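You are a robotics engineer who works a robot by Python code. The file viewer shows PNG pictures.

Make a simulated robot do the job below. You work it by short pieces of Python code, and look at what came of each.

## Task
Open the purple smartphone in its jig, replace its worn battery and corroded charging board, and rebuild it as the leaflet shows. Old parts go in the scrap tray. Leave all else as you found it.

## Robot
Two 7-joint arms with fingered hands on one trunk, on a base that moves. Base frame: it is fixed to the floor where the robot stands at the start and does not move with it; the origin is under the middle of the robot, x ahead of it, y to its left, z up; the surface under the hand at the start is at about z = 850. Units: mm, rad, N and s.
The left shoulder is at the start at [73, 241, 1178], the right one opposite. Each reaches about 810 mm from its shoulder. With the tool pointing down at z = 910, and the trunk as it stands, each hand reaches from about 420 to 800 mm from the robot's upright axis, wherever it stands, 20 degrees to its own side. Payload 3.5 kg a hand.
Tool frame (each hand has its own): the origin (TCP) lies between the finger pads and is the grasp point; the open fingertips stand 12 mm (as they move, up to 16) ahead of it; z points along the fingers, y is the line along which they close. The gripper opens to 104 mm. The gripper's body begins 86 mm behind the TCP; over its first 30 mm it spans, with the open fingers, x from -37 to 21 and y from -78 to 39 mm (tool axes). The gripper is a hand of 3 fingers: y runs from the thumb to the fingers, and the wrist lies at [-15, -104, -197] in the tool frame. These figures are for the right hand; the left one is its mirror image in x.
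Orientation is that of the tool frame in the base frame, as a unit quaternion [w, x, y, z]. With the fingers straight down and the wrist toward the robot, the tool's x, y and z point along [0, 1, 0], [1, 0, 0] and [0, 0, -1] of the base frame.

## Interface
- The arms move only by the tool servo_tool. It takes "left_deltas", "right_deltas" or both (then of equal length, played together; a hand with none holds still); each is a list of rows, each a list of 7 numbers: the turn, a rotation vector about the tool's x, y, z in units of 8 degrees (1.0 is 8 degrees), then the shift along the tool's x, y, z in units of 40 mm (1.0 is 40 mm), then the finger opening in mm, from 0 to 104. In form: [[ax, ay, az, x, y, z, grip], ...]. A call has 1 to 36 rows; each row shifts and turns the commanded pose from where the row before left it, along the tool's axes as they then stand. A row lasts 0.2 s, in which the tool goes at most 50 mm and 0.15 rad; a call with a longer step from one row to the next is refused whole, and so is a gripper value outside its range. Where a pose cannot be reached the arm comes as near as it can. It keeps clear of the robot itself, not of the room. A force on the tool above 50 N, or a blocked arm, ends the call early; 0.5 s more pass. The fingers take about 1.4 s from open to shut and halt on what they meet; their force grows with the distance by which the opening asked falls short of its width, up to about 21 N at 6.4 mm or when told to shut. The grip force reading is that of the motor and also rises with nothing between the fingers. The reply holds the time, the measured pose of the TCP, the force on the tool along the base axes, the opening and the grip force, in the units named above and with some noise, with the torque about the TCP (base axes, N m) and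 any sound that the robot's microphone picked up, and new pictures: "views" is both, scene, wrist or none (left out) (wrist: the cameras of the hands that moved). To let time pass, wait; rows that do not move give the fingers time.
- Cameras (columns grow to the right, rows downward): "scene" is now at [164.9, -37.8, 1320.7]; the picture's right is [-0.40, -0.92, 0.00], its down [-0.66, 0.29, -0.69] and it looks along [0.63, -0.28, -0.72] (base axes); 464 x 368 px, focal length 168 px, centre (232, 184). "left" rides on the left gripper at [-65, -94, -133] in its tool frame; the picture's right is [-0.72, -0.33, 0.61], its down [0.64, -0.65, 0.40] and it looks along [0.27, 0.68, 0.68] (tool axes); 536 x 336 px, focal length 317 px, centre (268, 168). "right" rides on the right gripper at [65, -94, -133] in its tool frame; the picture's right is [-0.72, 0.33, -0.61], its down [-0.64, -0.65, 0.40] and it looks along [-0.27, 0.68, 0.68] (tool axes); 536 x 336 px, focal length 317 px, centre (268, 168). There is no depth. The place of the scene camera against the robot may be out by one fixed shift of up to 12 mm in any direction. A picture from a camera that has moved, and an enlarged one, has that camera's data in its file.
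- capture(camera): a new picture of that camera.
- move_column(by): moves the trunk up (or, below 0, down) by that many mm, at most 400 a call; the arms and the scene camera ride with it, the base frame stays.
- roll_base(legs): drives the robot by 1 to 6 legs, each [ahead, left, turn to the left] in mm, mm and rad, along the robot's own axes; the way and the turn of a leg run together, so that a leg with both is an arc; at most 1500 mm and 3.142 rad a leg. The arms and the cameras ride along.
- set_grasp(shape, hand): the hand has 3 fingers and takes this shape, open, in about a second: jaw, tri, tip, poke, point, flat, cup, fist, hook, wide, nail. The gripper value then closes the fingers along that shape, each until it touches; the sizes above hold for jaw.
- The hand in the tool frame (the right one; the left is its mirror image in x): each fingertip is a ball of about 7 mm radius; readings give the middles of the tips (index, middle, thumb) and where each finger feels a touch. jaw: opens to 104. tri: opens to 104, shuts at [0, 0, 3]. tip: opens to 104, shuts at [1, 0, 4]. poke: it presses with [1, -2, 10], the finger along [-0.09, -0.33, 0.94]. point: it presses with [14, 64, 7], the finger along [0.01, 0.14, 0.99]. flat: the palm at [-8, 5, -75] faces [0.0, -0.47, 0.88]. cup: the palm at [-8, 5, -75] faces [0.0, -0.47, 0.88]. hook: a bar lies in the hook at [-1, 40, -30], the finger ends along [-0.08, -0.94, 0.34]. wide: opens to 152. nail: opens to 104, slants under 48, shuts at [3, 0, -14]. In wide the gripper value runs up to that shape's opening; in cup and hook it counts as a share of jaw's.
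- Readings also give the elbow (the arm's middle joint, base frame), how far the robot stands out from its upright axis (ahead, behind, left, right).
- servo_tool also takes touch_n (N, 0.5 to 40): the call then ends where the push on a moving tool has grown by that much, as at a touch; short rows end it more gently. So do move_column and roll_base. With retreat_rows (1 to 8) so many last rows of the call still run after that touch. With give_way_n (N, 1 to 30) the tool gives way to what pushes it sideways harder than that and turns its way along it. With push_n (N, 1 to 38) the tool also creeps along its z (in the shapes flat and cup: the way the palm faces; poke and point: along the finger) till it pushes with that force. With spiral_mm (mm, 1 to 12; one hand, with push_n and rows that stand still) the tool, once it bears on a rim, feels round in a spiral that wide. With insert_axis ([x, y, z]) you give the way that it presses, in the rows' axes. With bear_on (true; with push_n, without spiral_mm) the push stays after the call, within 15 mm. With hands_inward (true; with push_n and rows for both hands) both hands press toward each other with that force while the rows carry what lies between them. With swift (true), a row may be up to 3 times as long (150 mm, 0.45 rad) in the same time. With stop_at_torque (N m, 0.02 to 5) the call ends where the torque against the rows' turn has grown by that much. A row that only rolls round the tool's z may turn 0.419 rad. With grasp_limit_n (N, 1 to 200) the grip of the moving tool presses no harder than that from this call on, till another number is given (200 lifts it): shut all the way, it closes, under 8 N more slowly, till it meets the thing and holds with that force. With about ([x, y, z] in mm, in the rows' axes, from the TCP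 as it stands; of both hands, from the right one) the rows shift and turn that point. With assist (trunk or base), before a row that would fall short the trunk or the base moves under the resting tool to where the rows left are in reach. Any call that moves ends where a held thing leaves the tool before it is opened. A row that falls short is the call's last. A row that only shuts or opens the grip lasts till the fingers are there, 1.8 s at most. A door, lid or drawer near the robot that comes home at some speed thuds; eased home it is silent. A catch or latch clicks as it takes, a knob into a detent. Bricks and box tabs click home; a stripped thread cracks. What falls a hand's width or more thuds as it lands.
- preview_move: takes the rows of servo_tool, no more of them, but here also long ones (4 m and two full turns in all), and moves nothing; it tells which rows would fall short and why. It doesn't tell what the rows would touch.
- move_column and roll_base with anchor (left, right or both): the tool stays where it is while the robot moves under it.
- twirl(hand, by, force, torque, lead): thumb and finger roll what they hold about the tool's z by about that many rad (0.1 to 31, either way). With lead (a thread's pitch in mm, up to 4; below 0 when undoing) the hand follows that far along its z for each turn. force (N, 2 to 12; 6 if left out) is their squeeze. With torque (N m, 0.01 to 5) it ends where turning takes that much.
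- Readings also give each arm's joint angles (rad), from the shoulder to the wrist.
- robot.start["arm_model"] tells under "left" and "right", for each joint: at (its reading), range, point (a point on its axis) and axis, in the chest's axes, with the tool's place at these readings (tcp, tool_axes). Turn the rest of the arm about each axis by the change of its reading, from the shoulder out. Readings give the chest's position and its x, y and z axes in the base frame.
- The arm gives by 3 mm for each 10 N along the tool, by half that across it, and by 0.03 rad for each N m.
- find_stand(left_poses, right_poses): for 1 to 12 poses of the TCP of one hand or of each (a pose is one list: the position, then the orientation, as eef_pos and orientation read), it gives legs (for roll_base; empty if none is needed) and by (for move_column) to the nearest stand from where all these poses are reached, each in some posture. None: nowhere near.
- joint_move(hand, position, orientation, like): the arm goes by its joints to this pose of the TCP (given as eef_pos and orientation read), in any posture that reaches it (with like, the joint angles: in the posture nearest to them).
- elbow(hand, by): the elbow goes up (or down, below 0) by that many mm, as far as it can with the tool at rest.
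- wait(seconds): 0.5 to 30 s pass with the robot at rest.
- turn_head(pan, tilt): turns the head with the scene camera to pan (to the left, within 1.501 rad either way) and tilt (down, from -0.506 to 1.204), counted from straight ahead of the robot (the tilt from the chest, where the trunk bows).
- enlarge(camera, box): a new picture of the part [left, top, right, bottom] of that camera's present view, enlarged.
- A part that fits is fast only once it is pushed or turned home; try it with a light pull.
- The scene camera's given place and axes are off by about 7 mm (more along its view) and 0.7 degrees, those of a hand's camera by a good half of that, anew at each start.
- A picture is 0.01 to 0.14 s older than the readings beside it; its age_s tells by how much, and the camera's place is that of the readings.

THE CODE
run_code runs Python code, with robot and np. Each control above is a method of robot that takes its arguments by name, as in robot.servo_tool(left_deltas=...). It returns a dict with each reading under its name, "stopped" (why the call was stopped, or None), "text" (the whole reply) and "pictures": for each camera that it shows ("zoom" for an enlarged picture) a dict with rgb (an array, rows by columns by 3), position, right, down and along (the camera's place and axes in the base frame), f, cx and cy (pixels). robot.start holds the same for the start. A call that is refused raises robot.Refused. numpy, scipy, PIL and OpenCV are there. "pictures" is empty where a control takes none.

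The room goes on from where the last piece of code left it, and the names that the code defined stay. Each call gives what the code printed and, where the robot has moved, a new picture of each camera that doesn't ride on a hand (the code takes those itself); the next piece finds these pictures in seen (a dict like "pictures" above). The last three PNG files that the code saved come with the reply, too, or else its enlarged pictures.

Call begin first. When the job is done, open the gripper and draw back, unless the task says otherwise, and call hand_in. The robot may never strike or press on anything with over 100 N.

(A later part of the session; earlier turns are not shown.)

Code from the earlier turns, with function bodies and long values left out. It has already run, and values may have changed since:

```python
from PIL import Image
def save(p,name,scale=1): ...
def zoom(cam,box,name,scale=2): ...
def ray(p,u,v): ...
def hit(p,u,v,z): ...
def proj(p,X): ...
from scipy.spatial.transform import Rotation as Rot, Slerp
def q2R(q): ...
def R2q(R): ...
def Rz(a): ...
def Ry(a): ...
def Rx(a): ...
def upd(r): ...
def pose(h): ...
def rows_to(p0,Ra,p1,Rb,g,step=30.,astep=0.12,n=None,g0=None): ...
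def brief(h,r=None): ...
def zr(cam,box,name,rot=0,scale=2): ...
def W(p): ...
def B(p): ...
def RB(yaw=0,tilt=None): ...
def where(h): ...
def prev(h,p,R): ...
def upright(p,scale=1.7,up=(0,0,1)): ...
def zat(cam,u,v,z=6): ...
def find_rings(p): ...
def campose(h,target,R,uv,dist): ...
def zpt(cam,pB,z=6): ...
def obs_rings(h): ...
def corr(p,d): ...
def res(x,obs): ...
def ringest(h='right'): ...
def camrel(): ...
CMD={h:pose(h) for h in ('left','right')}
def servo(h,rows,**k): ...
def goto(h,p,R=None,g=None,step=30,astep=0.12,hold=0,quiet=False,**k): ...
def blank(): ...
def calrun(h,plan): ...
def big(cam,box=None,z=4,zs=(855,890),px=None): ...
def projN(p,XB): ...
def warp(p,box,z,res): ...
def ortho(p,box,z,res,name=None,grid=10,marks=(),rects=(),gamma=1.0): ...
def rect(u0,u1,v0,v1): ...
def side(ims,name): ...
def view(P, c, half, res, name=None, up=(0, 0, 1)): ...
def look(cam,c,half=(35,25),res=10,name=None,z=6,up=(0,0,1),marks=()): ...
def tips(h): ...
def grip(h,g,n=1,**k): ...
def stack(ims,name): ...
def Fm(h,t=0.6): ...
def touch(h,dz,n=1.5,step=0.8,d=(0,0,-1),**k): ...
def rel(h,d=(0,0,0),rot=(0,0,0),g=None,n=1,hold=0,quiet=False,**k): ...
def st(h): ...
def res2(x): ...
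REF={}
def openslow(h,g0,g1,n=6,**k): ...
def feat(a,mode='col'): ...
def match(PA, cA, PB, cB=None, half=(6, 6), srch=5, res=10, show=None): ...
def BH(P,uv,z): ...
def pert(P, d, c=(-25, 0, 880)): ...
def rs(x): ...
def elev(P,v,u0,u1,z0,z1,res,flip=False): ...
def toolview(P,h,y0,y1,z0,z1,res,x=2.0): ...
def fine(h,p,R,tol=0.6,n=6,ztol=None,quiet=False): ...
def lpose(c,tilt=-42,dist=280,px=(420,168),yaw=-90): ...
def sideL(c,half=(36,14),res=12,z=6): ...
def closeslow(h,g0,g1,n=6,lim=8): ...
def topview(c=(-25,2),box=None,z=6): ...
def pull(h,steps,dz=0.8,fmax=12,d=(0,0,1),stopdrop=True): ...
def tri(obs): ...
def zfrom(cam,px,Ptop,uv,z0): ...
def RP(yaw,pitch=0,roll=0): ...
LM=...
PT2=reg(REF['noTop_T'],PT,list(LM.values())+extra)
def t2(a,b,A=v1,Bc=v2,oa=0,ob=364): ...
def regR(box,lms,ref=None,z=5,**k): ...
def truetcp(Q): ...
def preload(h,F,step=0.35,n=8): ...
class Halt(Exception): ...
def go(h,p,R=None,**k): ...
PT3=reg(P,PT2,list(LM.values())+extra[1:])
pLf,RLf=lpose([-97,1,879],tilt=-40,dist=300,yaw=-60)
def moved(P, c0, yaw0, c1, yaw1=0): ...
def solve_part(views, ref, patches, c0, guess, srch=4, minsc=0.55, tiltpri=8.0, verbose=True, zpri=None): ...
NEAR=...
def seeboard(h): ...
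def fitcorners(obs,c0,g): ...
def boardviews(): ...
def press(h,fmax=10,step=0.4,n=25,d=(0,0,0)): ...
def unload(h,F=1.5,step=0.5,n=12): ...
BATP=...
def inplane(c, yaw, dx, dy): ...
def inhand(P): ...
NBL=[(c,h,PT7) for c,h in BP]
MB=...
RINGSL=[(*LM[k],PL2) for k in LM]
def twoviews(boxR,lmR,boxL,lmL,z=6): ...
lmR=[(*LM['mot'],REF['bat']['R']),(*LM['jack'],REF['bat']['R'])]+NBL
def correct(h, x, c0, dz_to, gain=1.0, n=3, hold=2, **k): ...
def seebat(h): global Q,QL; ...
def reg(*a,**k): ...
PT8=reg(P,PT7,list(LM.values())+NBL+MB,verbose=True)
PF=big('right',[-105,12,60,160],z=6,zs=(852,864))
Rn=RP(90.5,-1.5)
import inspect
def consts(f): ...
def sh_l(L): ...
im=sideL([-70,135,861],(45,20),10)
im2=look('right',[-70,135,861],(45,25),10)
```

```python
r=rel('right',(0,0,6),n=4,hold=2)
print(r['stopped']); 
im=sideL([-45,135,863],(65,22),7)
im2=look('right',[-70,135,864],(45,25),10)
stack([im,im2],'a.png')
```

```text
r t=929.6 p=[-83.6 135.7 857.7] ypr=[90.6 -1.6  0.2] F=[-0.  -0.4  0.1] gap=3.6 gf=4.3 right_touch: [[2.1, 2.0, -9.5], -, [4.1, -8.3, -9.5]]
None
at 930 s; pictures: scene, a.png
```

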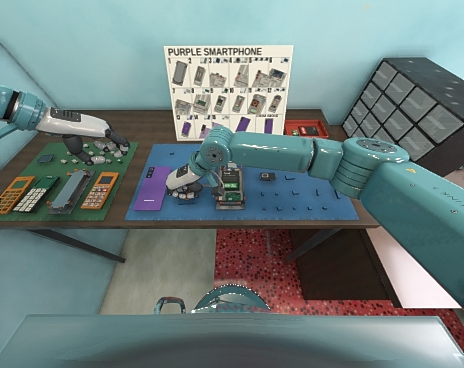

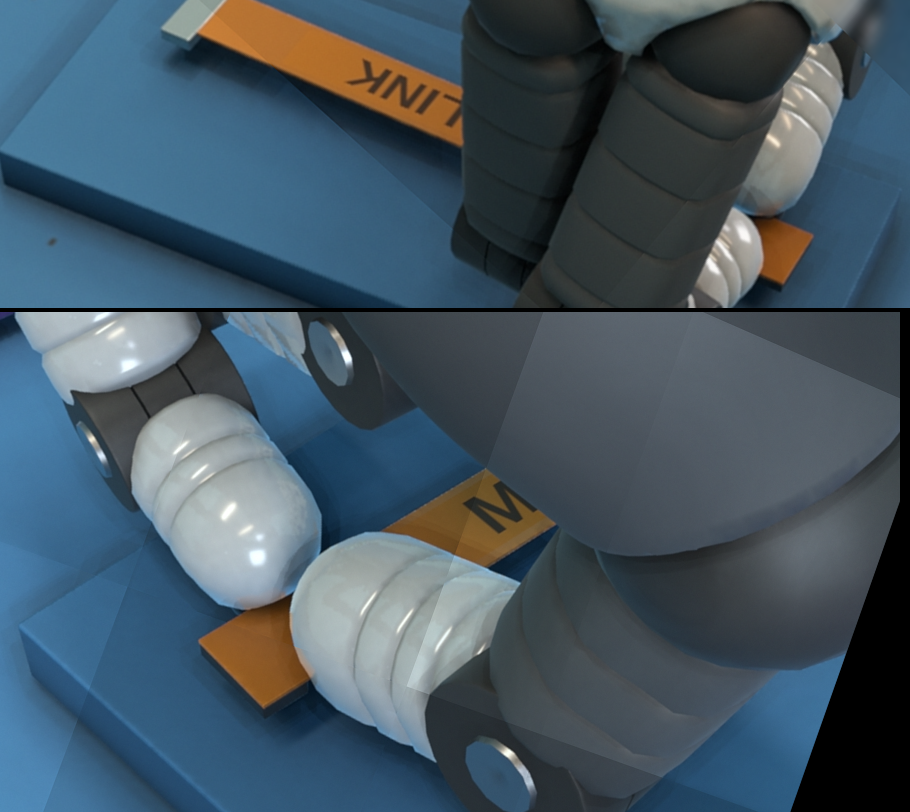

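```python
r=rel('right',(0,0,12),n=4,hold=1)
print(r['stopped']); 
im=sideL([-45,135,872],(65,25),7)
PLx=im.info['P']
im2=look('right',[-70,135,876],(45,25),10)
stack([im,im2],'a.png')
```

```text
r t=930.8 p=[-84.2 137.2 870.9] ypr=[90.6 -1.6  0.2] F=[ 0.4  0.8 -0.6] gap=3.6 gf=4.2 right_touch: [[2.2, 2.6, -9.3], -, [4.0, -7.5, -8.4]]
None
at 931 s; pictures: scene, a.png
```

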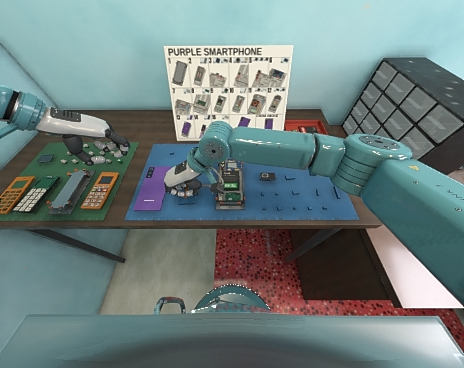

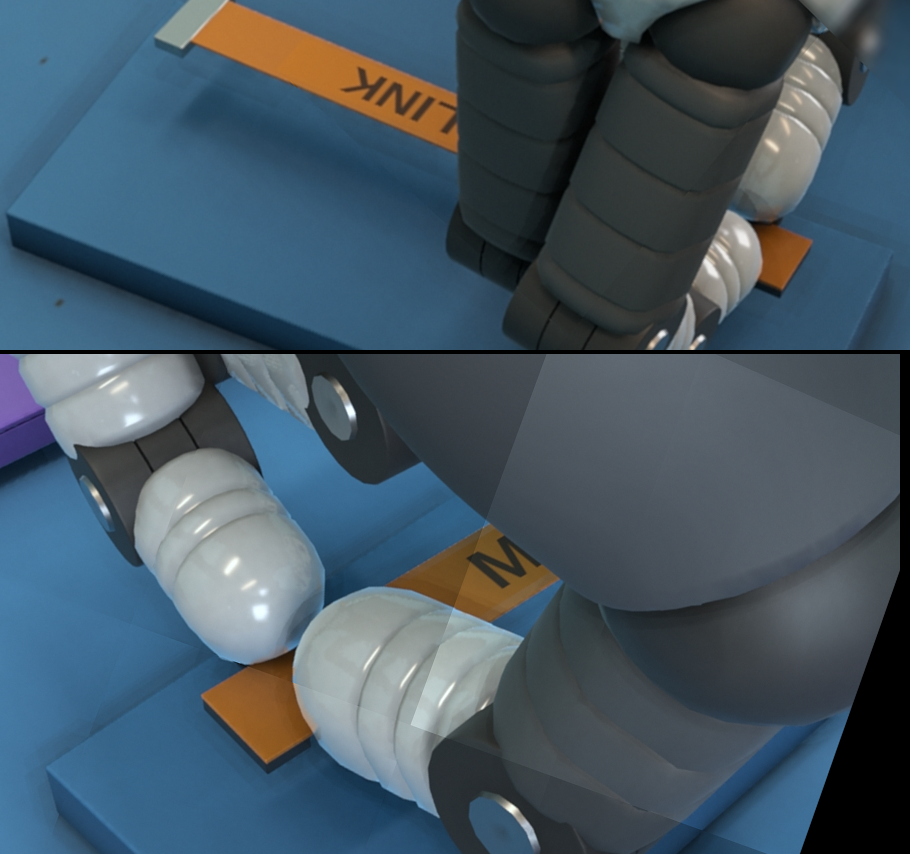

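```python
print(pLf, Rot.from_matrix(RLf).as_euler('ZYX',degrees=True) if RLf.shape==(3,3) else RLf)
go('right',[-84,137,900],Rn,step=12,quiet=True)
go('right',[-69.5,-18.5,900],Rn,step=22,quiet=True)
go('right',[-69.5,-18.5,886],Rn,step=8,hold=1)
print(prev('left',pLf,RLf))
```

```text
[-83.25 148.   948.62] [ 10.2   0.  140. ]
r t=934.8 p=[-69.8 -17.9 886. ] ypr=[90.3 -1.6  0. ] F=[-0.2 -0.2 -0.6] gap=3.6 gf=3.6 right_touch: [[2.1, 1.3, -9.6], -, [3.7, -8.9, -8.8]]
every row is in reach
left fingertips at the last pose, as now bent (base frame): [[624.0, -52.0, 969.0], [629.0, -13.0, 982.0], [620.0, -25.0, 948.0]]
None
at 935 s; pictures: scene
```

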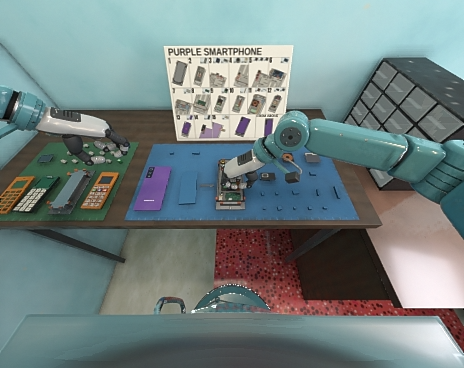

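```python
CMD['left']=pose('left')
go('left',pLf,RLf,hold=2)
PLx=big('left',[-105,60,-35,45],z=6,zs=(872,895))
PRx=big('right',[-105,-30,-35,45],z=6,zs=(872,895))
a=view(PLx,[-30,-15,886],(75,35),7)
b=view(PRx,[-70,-15,886],(50,30),10)
stack([a,b],'a.png')
```

```text
l t=936.7 p=[-84.  149.2 948.9] ypr=[-60.1 -39.8  -0. ] F=[-0.  -0.6 -0.4] gap=19.5 gf=0.0 right_touch: [[2.5, 0.4, -8.7], -, [4.0, -8.0, -8.8]]
at 937 s; pictures: scene, a.png
```

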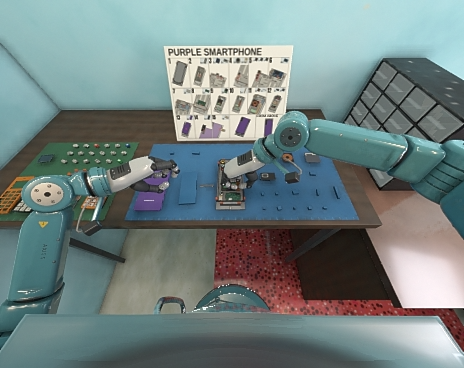

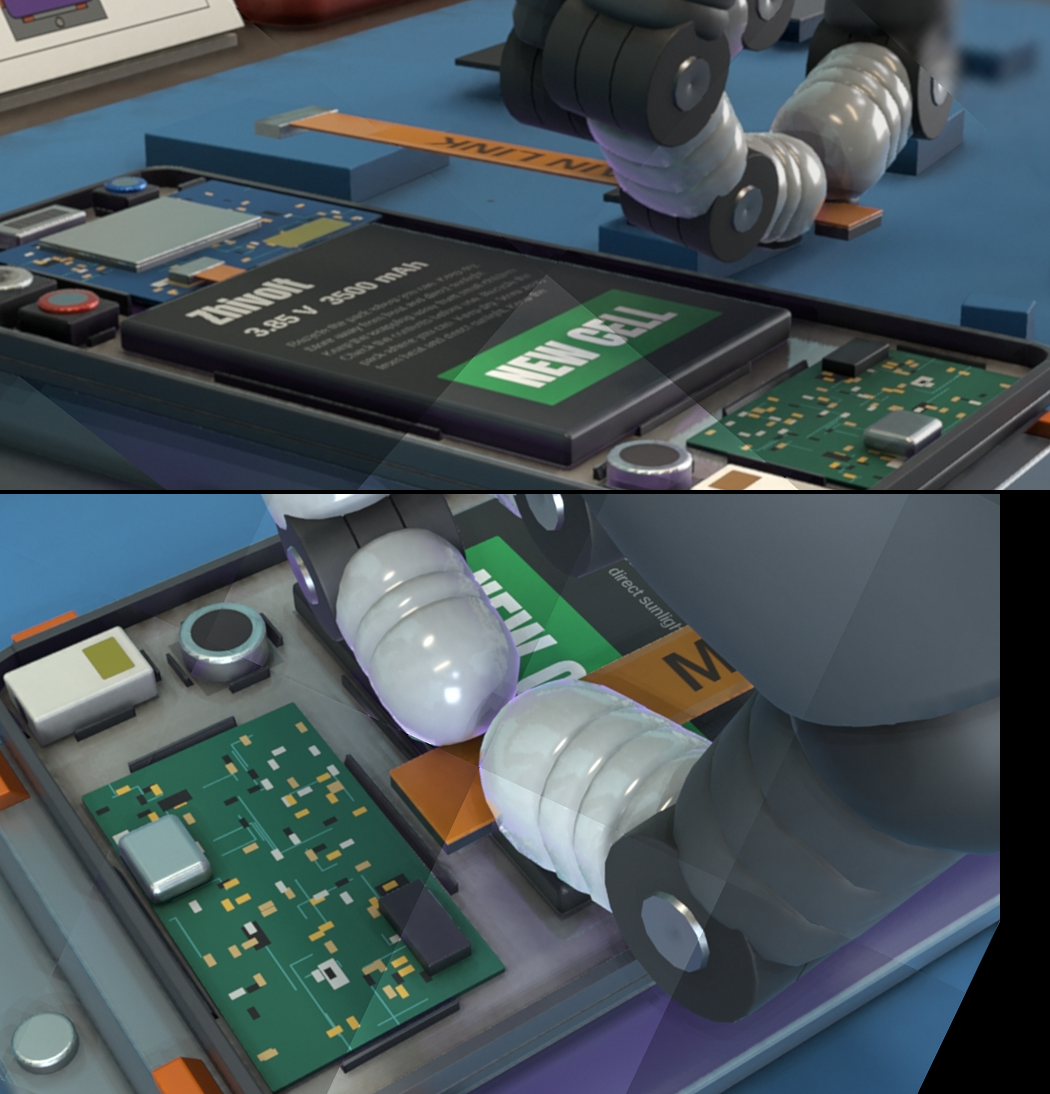

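```python
PRx=big('right',[-105,60,-40,45],z=6,zs=(872,895))
b=view(PRx,[-30,-15,886],(100,65),5)
b.save('a.png')
print(B(PLx['position']),B(PRx['position']))
```

```text
[-218.54  254.76  988.3 ] [-132.55 -108.84 1013.44]
at 937 s; pictures: a.png
```

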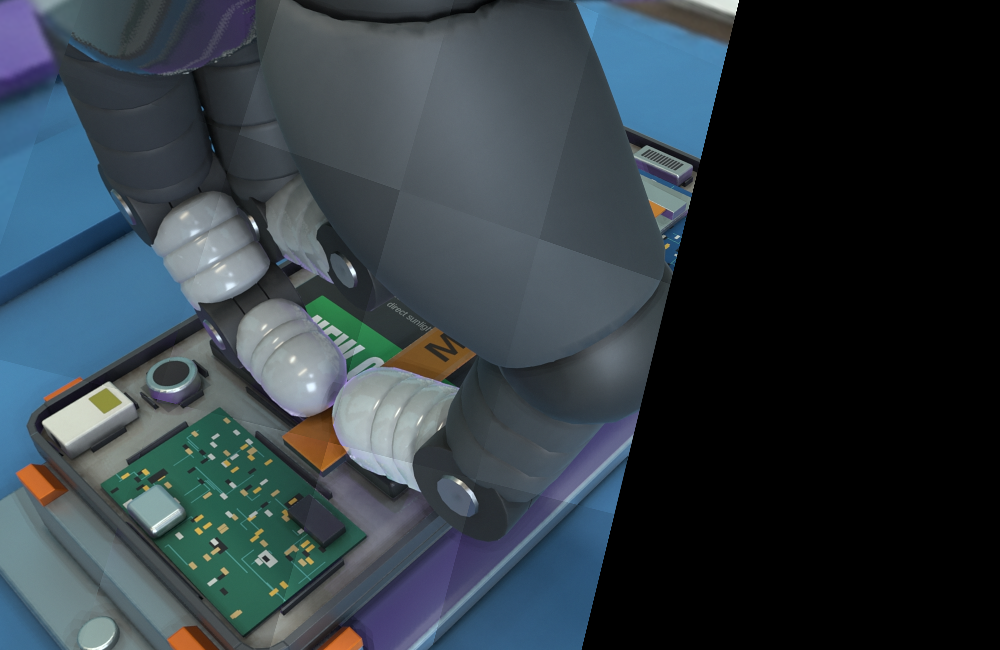

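```python
Q,QL=twoviews([-105,60,-40,45],lmR,[-105,60,-35,45],RINGSL+NBL+MB)
FP=[([-46,-20.6,880.45],(6,4)),([-33,-20.6,880.45],(6,4)),([-20,-20.6,880.45],(7,4)),([-50,-20.6,880.45],(3.5,4))]
x=solve_part([Q,QL],PT3,FP,[-71,-20.6,880.45],(0,0,15,0,0,0),srch=5,tiltpri=30)
a=ortho(Q,[-95,25,-35,-5],895.5,9,'a.png',grid=5)
b=ortho(QL,[-95,25,-35,-5],895.5,9,'b.png',grid=5)
c=ortho(PT3,[-95,25,-35,-5],880.45,9,'c.png',grid=5)
side([Image.open(n) for n in ['a.png','b.png','c.png']],'d.png')
import os
for n in ['a.png','b.png','c.png']: os.remove(n)
```

```text
PART du=1.86 dv=-0.98 dz=15.84 roll=0.0 pitch=-0.3 yaw=0.51 views [0, 1, 1] sc [0.81 0.84 0.79] res [0.01 0.03 0.02]
at 937 s; pictures: d.png
```

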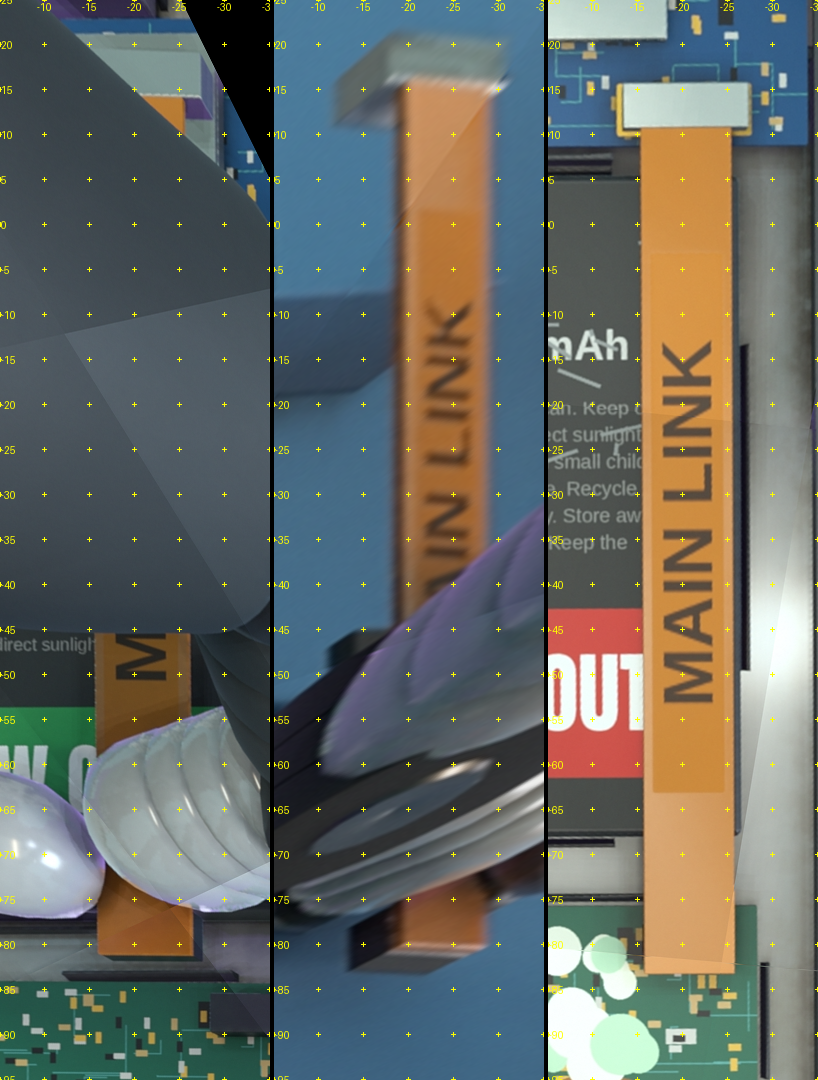

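```python
r=rel('right',(-1.8,0.9,-10.8),rot=(0,0,-0.3),n=6,hold=2)
print(r['stopped'])
def seeflex(h):
    global Q,QL
    Q,QL=twoviews([-105,60,-40,45],lmR,[-105,60,-35,45],RINGSL+NBL+MB)
    x=solve_part([Q,QL],PT3,FP,[-71,-20.6,880.45],(0,0,h,0,0,0),srch=5,tiltpri=30)
    z=880.45+(x[2] if x is not None else h)
    a=ortho(Q,[-95,25,-35,-5],z,8,'a.png',grid=5)
    b=ortho(QL,[-95,25,-35,-5],z,8,'b.png',grid=5)
    c=ortho(PT3,[-95,25,-35,-5],880.45,8,'c.png',grid=5)
    side([Image.open(n) for n in ['a.png','b.png','c.png']],'d.png')
    for n in ['a.png','b.png','c.png']: os.remove(n)
    stack([view(QL,[-30,-15,882],(75,25),7),view(Q,[-70,-15,882],(50,25),10)],'e.png')
    return x
x=seeflex(5)
```

```text
r t=938.4 p=[-71.6 -16.1 876. ] ypr=[90.3 -1.6  0. ] F=[-0.1  0.3 -0.3] gap=3.6 gf=4.0 right_touch: [[1.7, 1.7, -9.0], -, [3.9, -7.2, -8.3]]
None
PART du=-0.18 dv=-0.81 dz=5.23 roll=0.0 pitch=-0.3 yaw=0.36 views [0, 1, 1] sc [0.82 0.86 0.81] res [0.01 0.02 0.01]
at 938 s; pictures: scene, d.png, e.png
```

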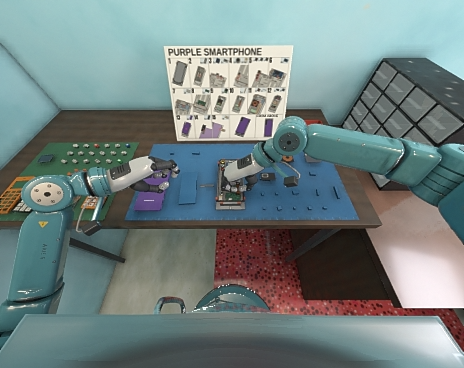

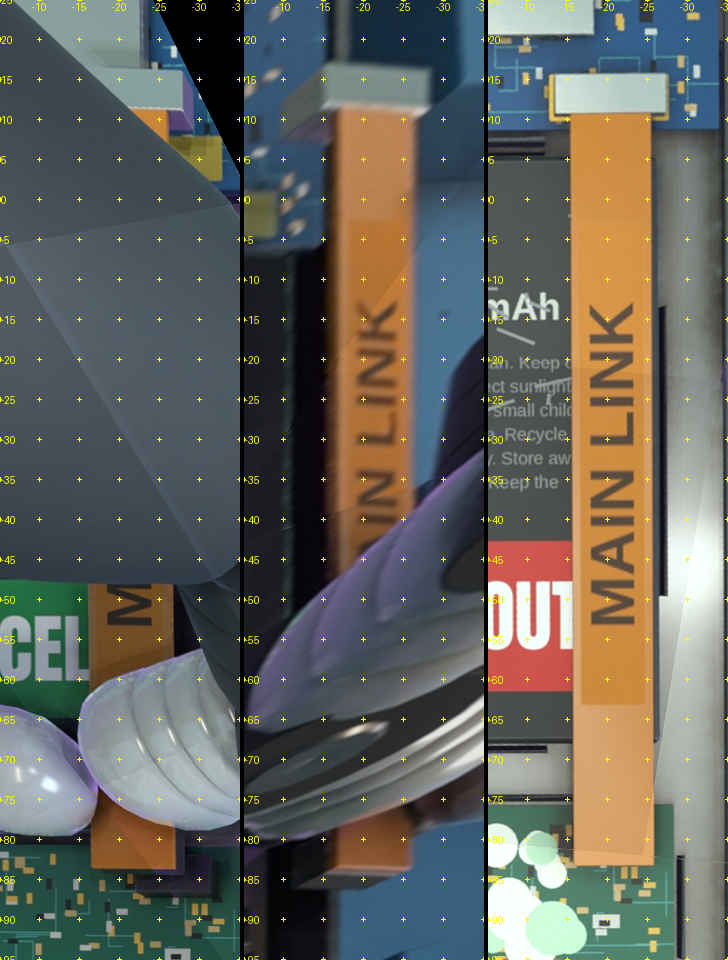

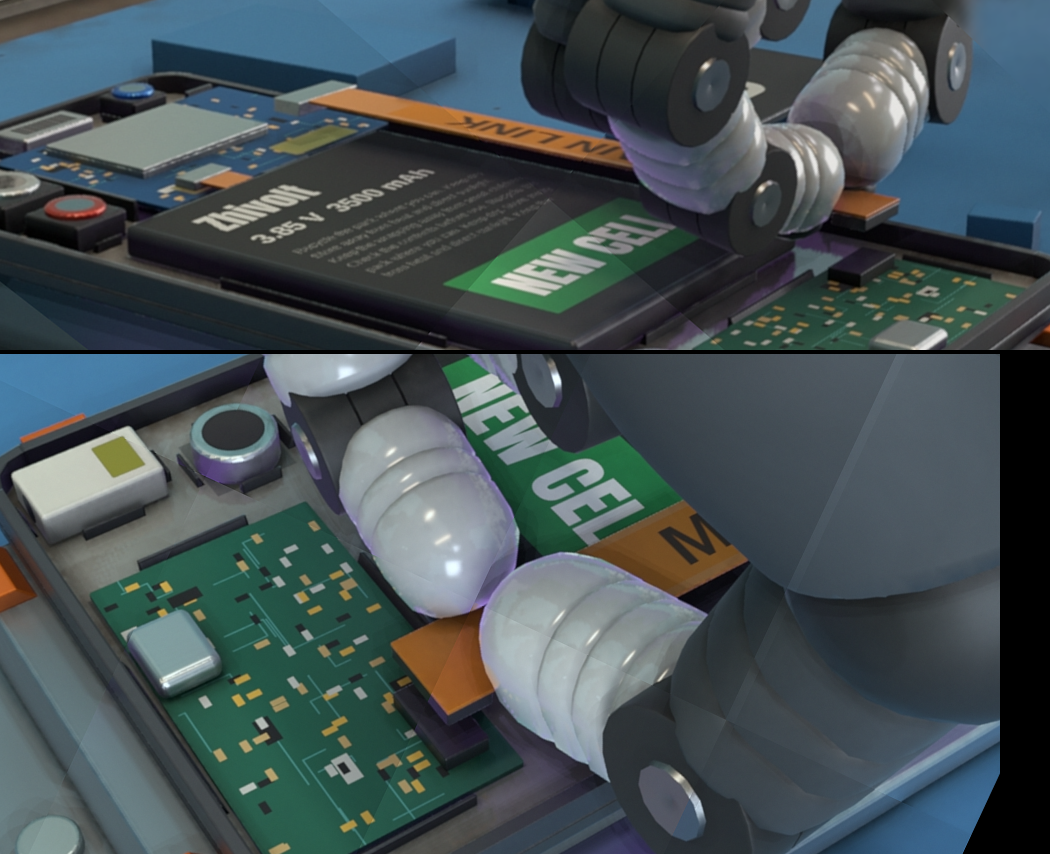

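```python
r=rel('right',(0.1,0.7,-2),rot=(0,0.4,-0.15),n=3,hold=2)
r=touch('right',4,n=1.2,step=0.6)
print(r['stopped'], 'heard' in r['text'])
x=seeflex(1)
```

```text
r t=939.5 p=[-71.9 -16.1 874.3] ypr=[89.9 -1.6  0.6] F=[ 0.2 -0.1  0. ] gap=3.6 gf=4.2 right_touch: [[2.0, 1.0, -8.9], -, [3.7, -7.5, -8.7]]
r t=941.5 p=[-70.9 -17.8 870.3] ypr=[89.9 -1.6  0.6] F=[ 0.7 -0.1 -0.4] gap=3.5 gf=4.4 right_touch: [[1.5, 1.8, -8.7], -, [4.1, -7.1, -9.1]] heard: snap TOUCHED
stopped in row 7 (right hand): the force on the tool changed by as much as was asked; the commanded pose now lies on the row's line, as far along as the tool got True
PART du=0.10 dv=0.17 dz=-0.38 roll=0.0 pitch=-0.5 yaw=-0.21 views [0, 1, 1] sc [0.81 0.86 0.91] res [0.03 0.05 0.02]
at 942 s; pictures: scene, d.png, e.png
```

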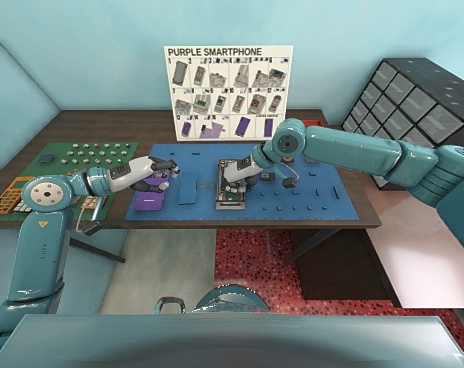

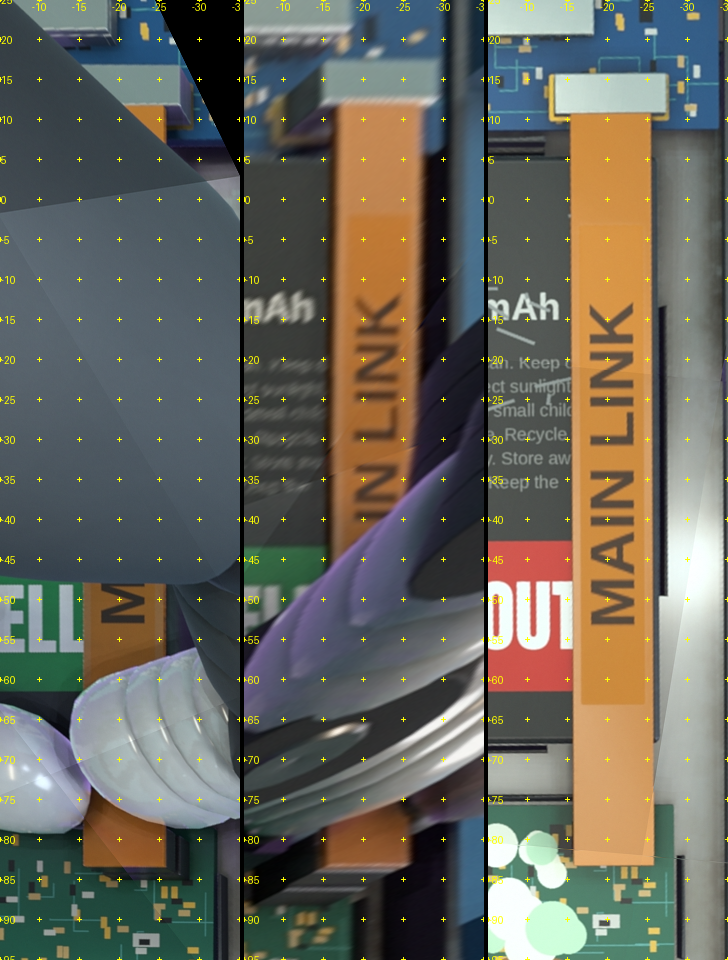

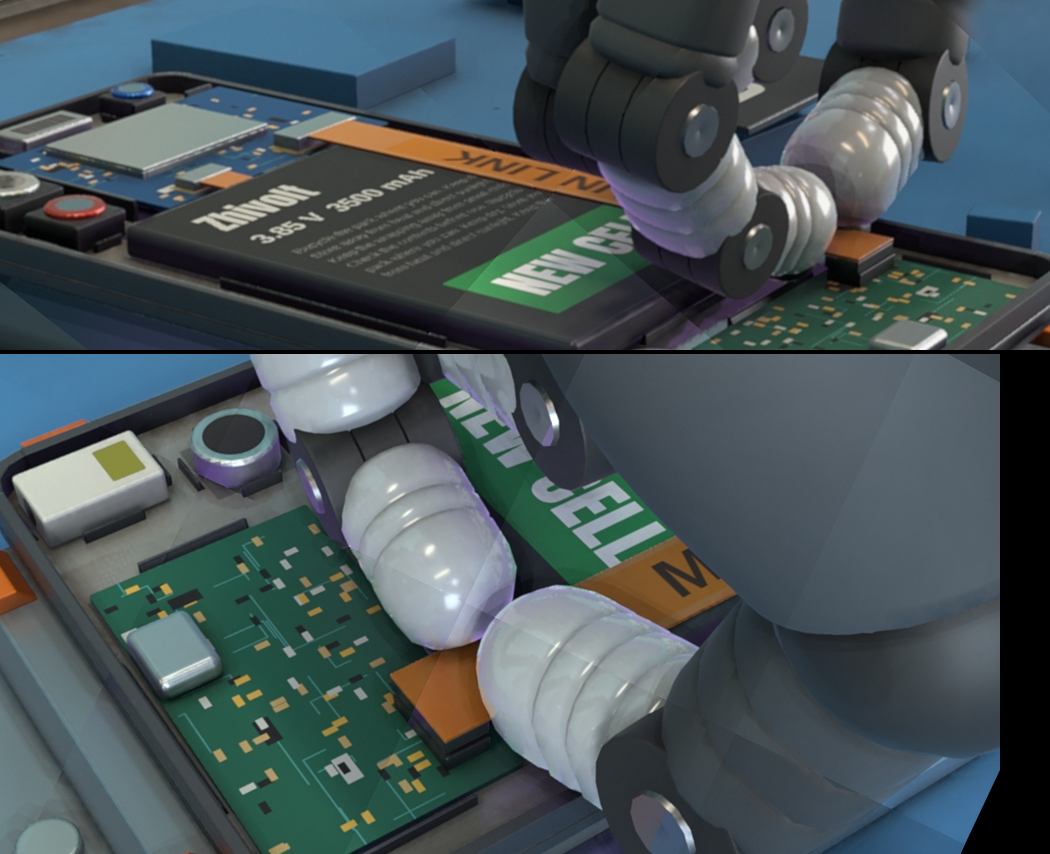

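```python
r=grip('right',7,3); st('right'); print('heard' in r['text'])
r=grip('right',11,3); st('right'); print('heard' in r['text'])
r=rel('right',(0,0,3),n=4,hold=1)
r=rel('right',(0,0,12),n=4,hold=1)
x=seeflex(0)
```

```text
r t=942.7 p=[-71.9 -17.1 872. ] ypr=[89.9 -1.5  0.5] F=[ 0.  -0.5  0.9] gap=8.0 gf=0.1 right_touch: [[-2.4, 15.0, -6.8], -, [4.1, -8.4, -9.2]]
False
r t=943.6 p=[-72.4 -17.  871.5] ypr=[90.  -1.6  0.7] F=[-0.6  0.   1. ] gap=12.5 gf=0.1 right_touch: [[-2.5, 16.4, -7.9], -, [2.2, -18.3, -8.7]]
False
r t=944.7 p=[-71.  -17.4 873.6] ypr=[89.9 -1.5  0.5] F=[ 0.3  0.  -0.3] gap=12.2 gf=0.0
r t=945.8 p=[-70.3 -16.8 884.7] ypr=[89.9 -1.6  0.4] F=[0.5 0.8 0.7] gap=12.2 gf=0.2
PART du=-0.08 dv=0.43 dz=-0.01 roll=0.0 pitch=-0.1 yaw=-0.24 views [1, 1, 1, 1] sc [0.9  0.92 0.9  0.87] res [0.01 0.01 0.01 0.01]
at 946 s; pictures: scene, d.png, e.png
```

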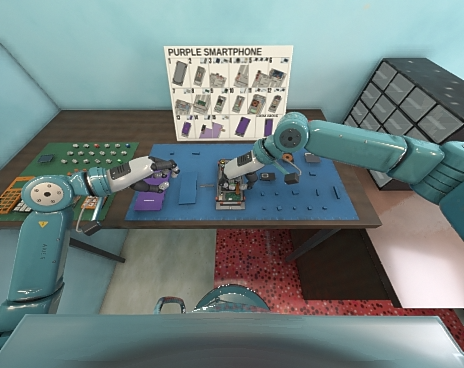

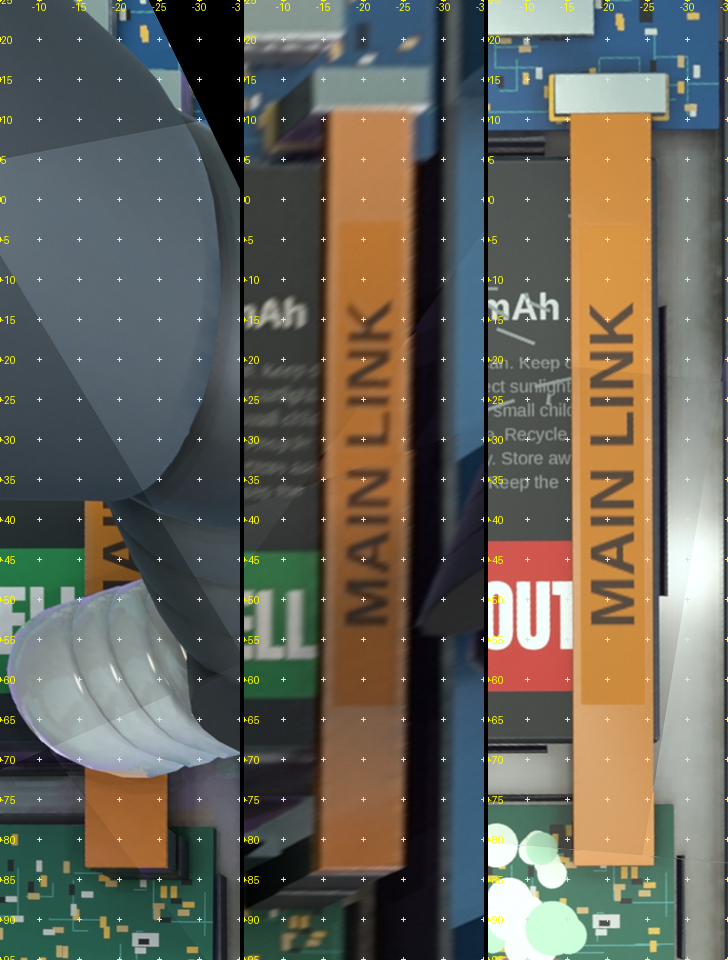

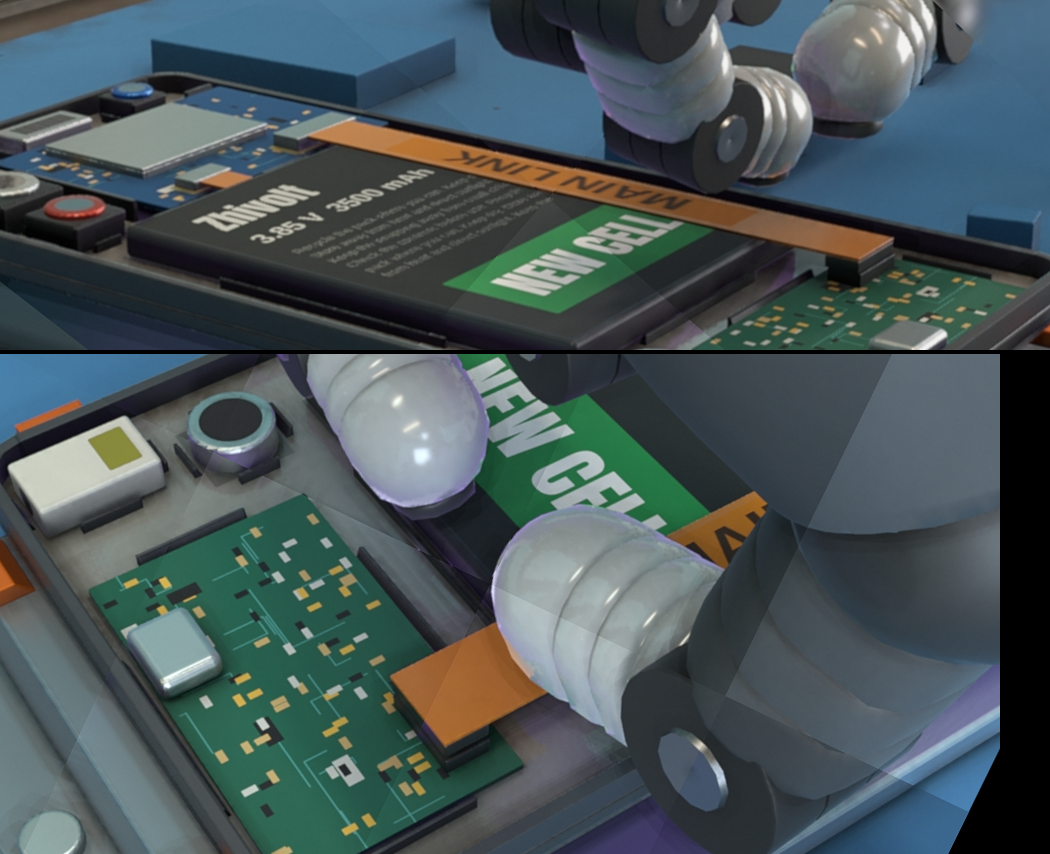

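```python
go('right',[-60,-17,892],Rn,g=2,step=10,quiet=True)
go('right',[16,-16.5,890],Rn,step=20,quiet=True)
fine('right',[16,-16.5,877],Rn,tol=0.8)
stack([sideL([13,-20,884],(35,16),12)],'a.png')
```

```text
r t=952.0 p=[ 16.3 -16.  877. ] ypr=[90.8 -1.7 -0.2] F=[0.5 0.3 0.1] gap=0.0 gf=4.4
at 952 s; pictures: scene, a.png
```

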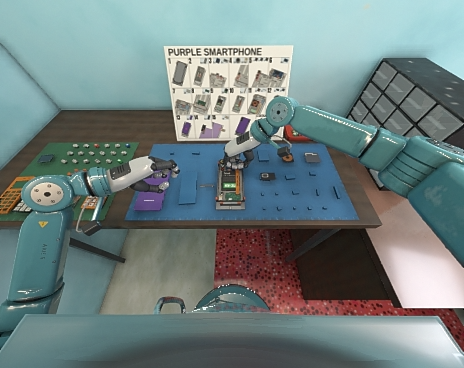

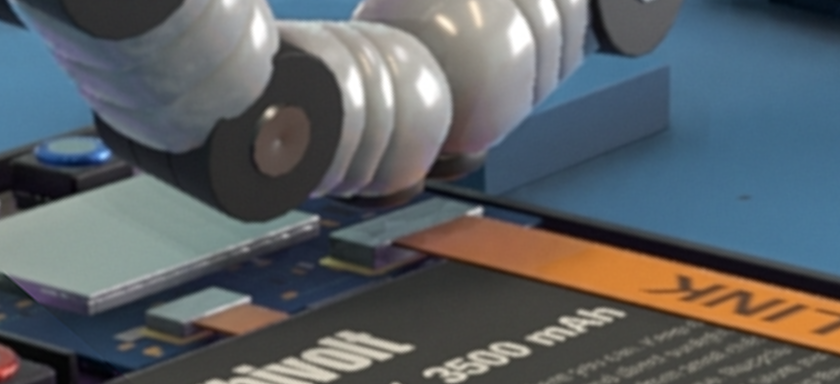

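```python
R5=RP(90.5,-5)
go('right',[16,-16.0,876],R5,step=4,hold=2)
r=touch('right',6,n=1.5,step=0.6)
print(r['stopped'])
a=sideL([13,-20,884],(35,16),12)
a.save('a.png')
```

```text
r t=952.7 p=[ 16.6 -16.6 876.6] ypr=[90.8 -4.7 -0.3] F=[-0.2  0.1  0.5] gap=0.0 gf=4.4
r t=954.8 p=[ 16.1 -15.8 873.4] ypr=[90.8 -4.7 -0.1] F=[-0.  -0.2 -0.1] gap=0.0 gf=4.2 TOUCHED
stopped in row 8 (right hand): the force on the tool changed by as much as was asked; the commanded pose now lies on the row's line, as far along as the tool got
at 955 s; pictures: scene, a.png
```

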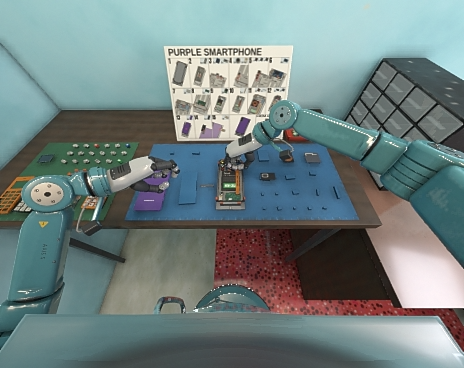

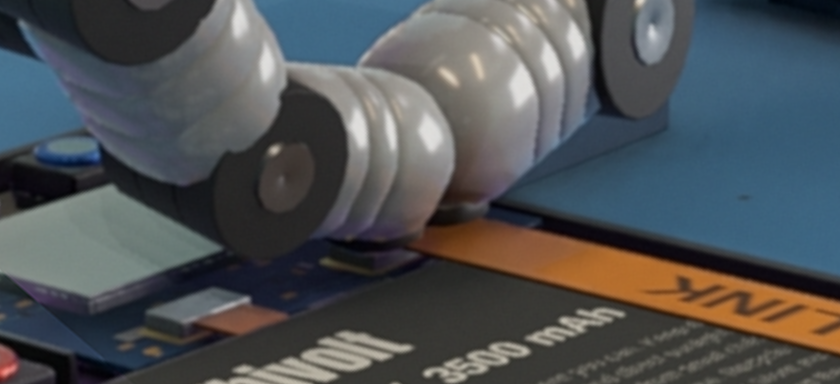

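```python
press('right',fmax=4.5,step=0.4,n=10)
unload('right',1.0)
rel('right',(0,0,25),n=4)
go('left',[-60,290,1000],RB(-60),quiet=True)
go('right',[0,-16,950],RP(90,0),quiet=True)
P=topview()
PT9=reg(P,PT2,list(LM.values()))
o=ortho(PT9,[-115,65,-45,50],880.4,6,'a.png')
x=solve_part([PT9],PT3,FP,[-34,-20.6,880.45],(0,0,0,0,0,0),srch=3,tiltpri=1,zpri=0.1)
st('right')
```

```text
r t=960.4 p=[ 16.8 -16.2 873.1] ypr=[90.7 -4.6 -0.4] F=[-0.2 -0.7  5.7] gap=0.0 gf=4.1 right_touch: [-, -, [3.9, -4.7, -11.8]]
r t=964.6 p=[ 16.7 -16.3 873.6] ypr=[90.7 -4.7 -0.3] F=[-0.2  0.1  0.4] gap=0.0 gf=3.7
r t=965.8 p=[ 16.  -16.2 897.3] ypr=[90.7 -4.7 -0.3] F=[-0.2 -0.3  0.7] gap=0.0 gf=4.4
PART du=-0.01 dv=-0.02 dz=0.00 roll=-0.0 pitch=-0.0 yaw=-0.41 views [0, 0, 0, 0] sc [0.99 1.   1.   0.98] res [0.01 0.   0.01 0.01]
r t=970.8 p=[  6.9 -31.1 976.4] ypr=[44.7 27.5  0.3] F=[-0.  -0.3 -0.1] gap=0.0 gf=3.8
at 971 s; pictures: scene, a.png
```

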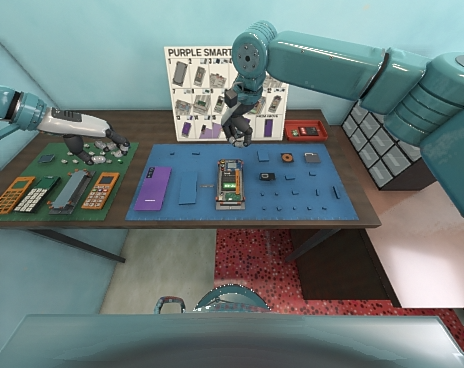

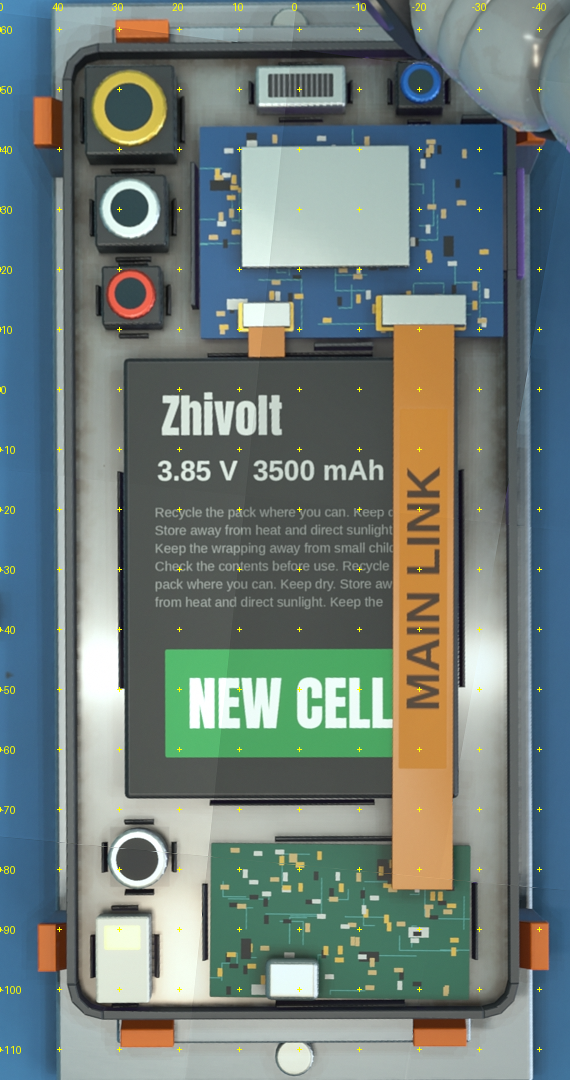

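```python
P=topview(c=(-36,80),box=[-70,0,45,115])
PBk=P
a=ortho(P,[-65,-5,45,115],854.4,10,'a.png',grid=5)
o=ortho(PT2,[-50,65,-45,50],881.1,7,'b.png')
print(seen['scene'].keys())
```

```text
dict_keys(['position', 'right', 'down', 'along', 'f', 'cx', 'cy', 'age_s', 'rgb'])
at 972 s; pictures: scene, a.png, b.png
```

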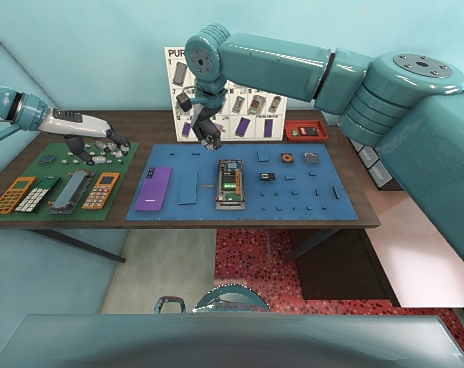

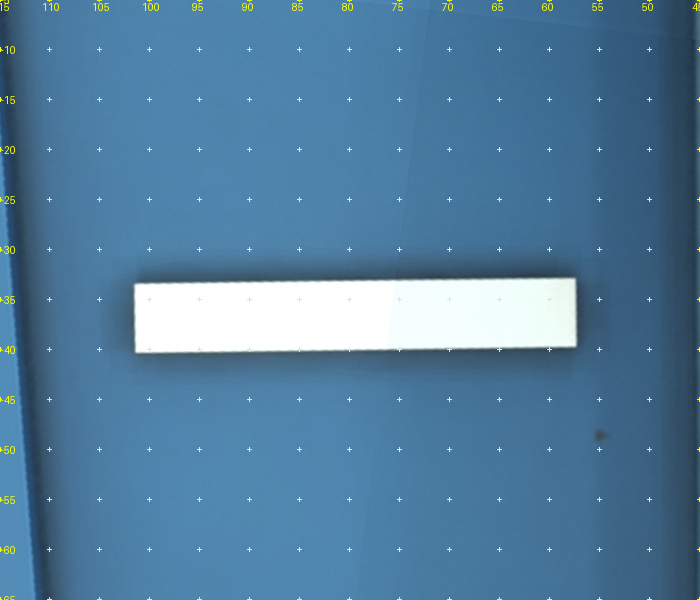

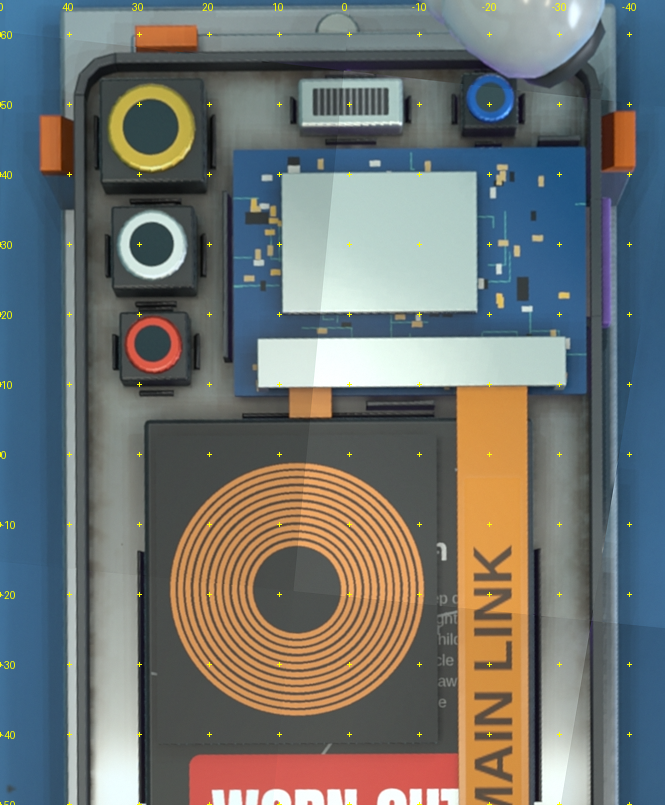

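```python
Rb=RP(0.8,-3)
go('right',[-32.5,78.5,920],Rb,g=11,quiet=True)
go('right',[-32.5,78.5,870],Rb,g=11,step=15,hold=1)
pl,Rl=lpose([-36,79,856],tilt=-42,dist=280)
print(pl); prev('left',pl,Rl)
r=robot.enlarge(camera='scene',box=[165,85,295,145])
Image.fromarray(r['pictures']['zoom']['rgb']).resize((1300,600),Image.BICUBIC).save('a.png')
print(r['pictures']['zoom']['rgb'].shape)
```

```text
r t=975.7 p=[-32.2  78.2 870.2] ypr=[ 0.9 -2.7 -0.1] F=[-0.   0.3  1.7] gap=11.4 gf=0.0
[ 48.04 183.01 914.62]
every row is in reach
left fingertips at the last pose, as now bent (base frame): [[757.0, -62.0, 935.0], [781.0, -30.0, 946.0], [768.0, -37.0, 913.0]]
(368, 464, 3)
at 976 s; pictures: scene, a.png
```

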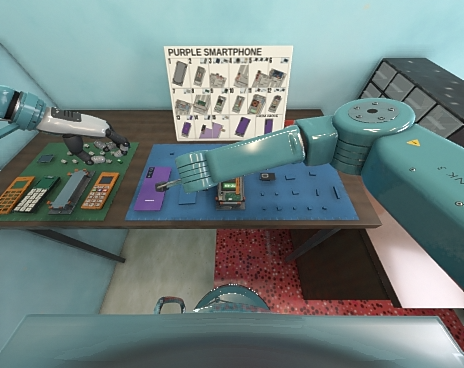

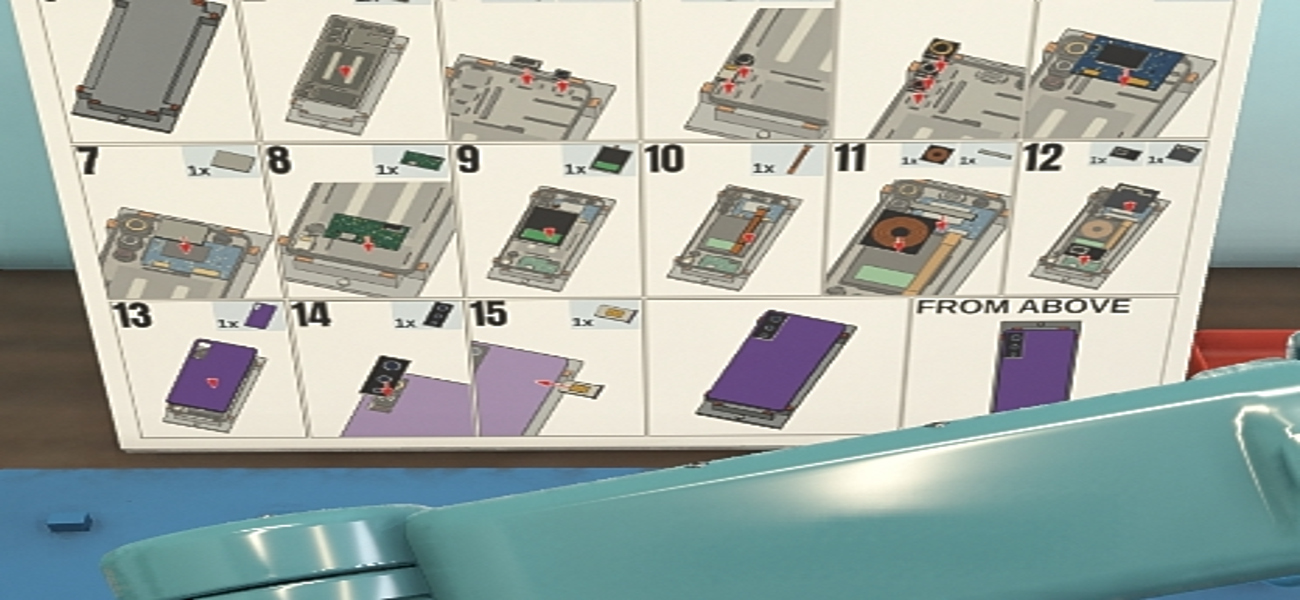

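```python
print(Fm('right'))
go('left',pl+np.array([0,20,30]),Rl,quiet=True)
go('left',pl,Rl,hold=1)
fine('right',[-32.5,78.5,851],Rb,tol=0.7)
a=sideL([-36,79,857],(36,16),12)
b=look('right',[-36,79,857],(36,20),12)
stack([a,b],'a.png')
```

```text
[-0.18  0.07 -0.05]
l t=979.3 p=[ 49.4 183.  913.3] ypr=[-90.1 -41.9   0.1] F=[ 0.5 -0.8 -0.3] gap=19.5 gf=0.1
r t=980.6 p=[-33.1  78.4 850.9] ypr=[ 0.9 -2.9 -0.1] F=[0.  0.1 0. ] gap=11.4 gf=0.1
at 981 s; pictures: scene, a.png
```

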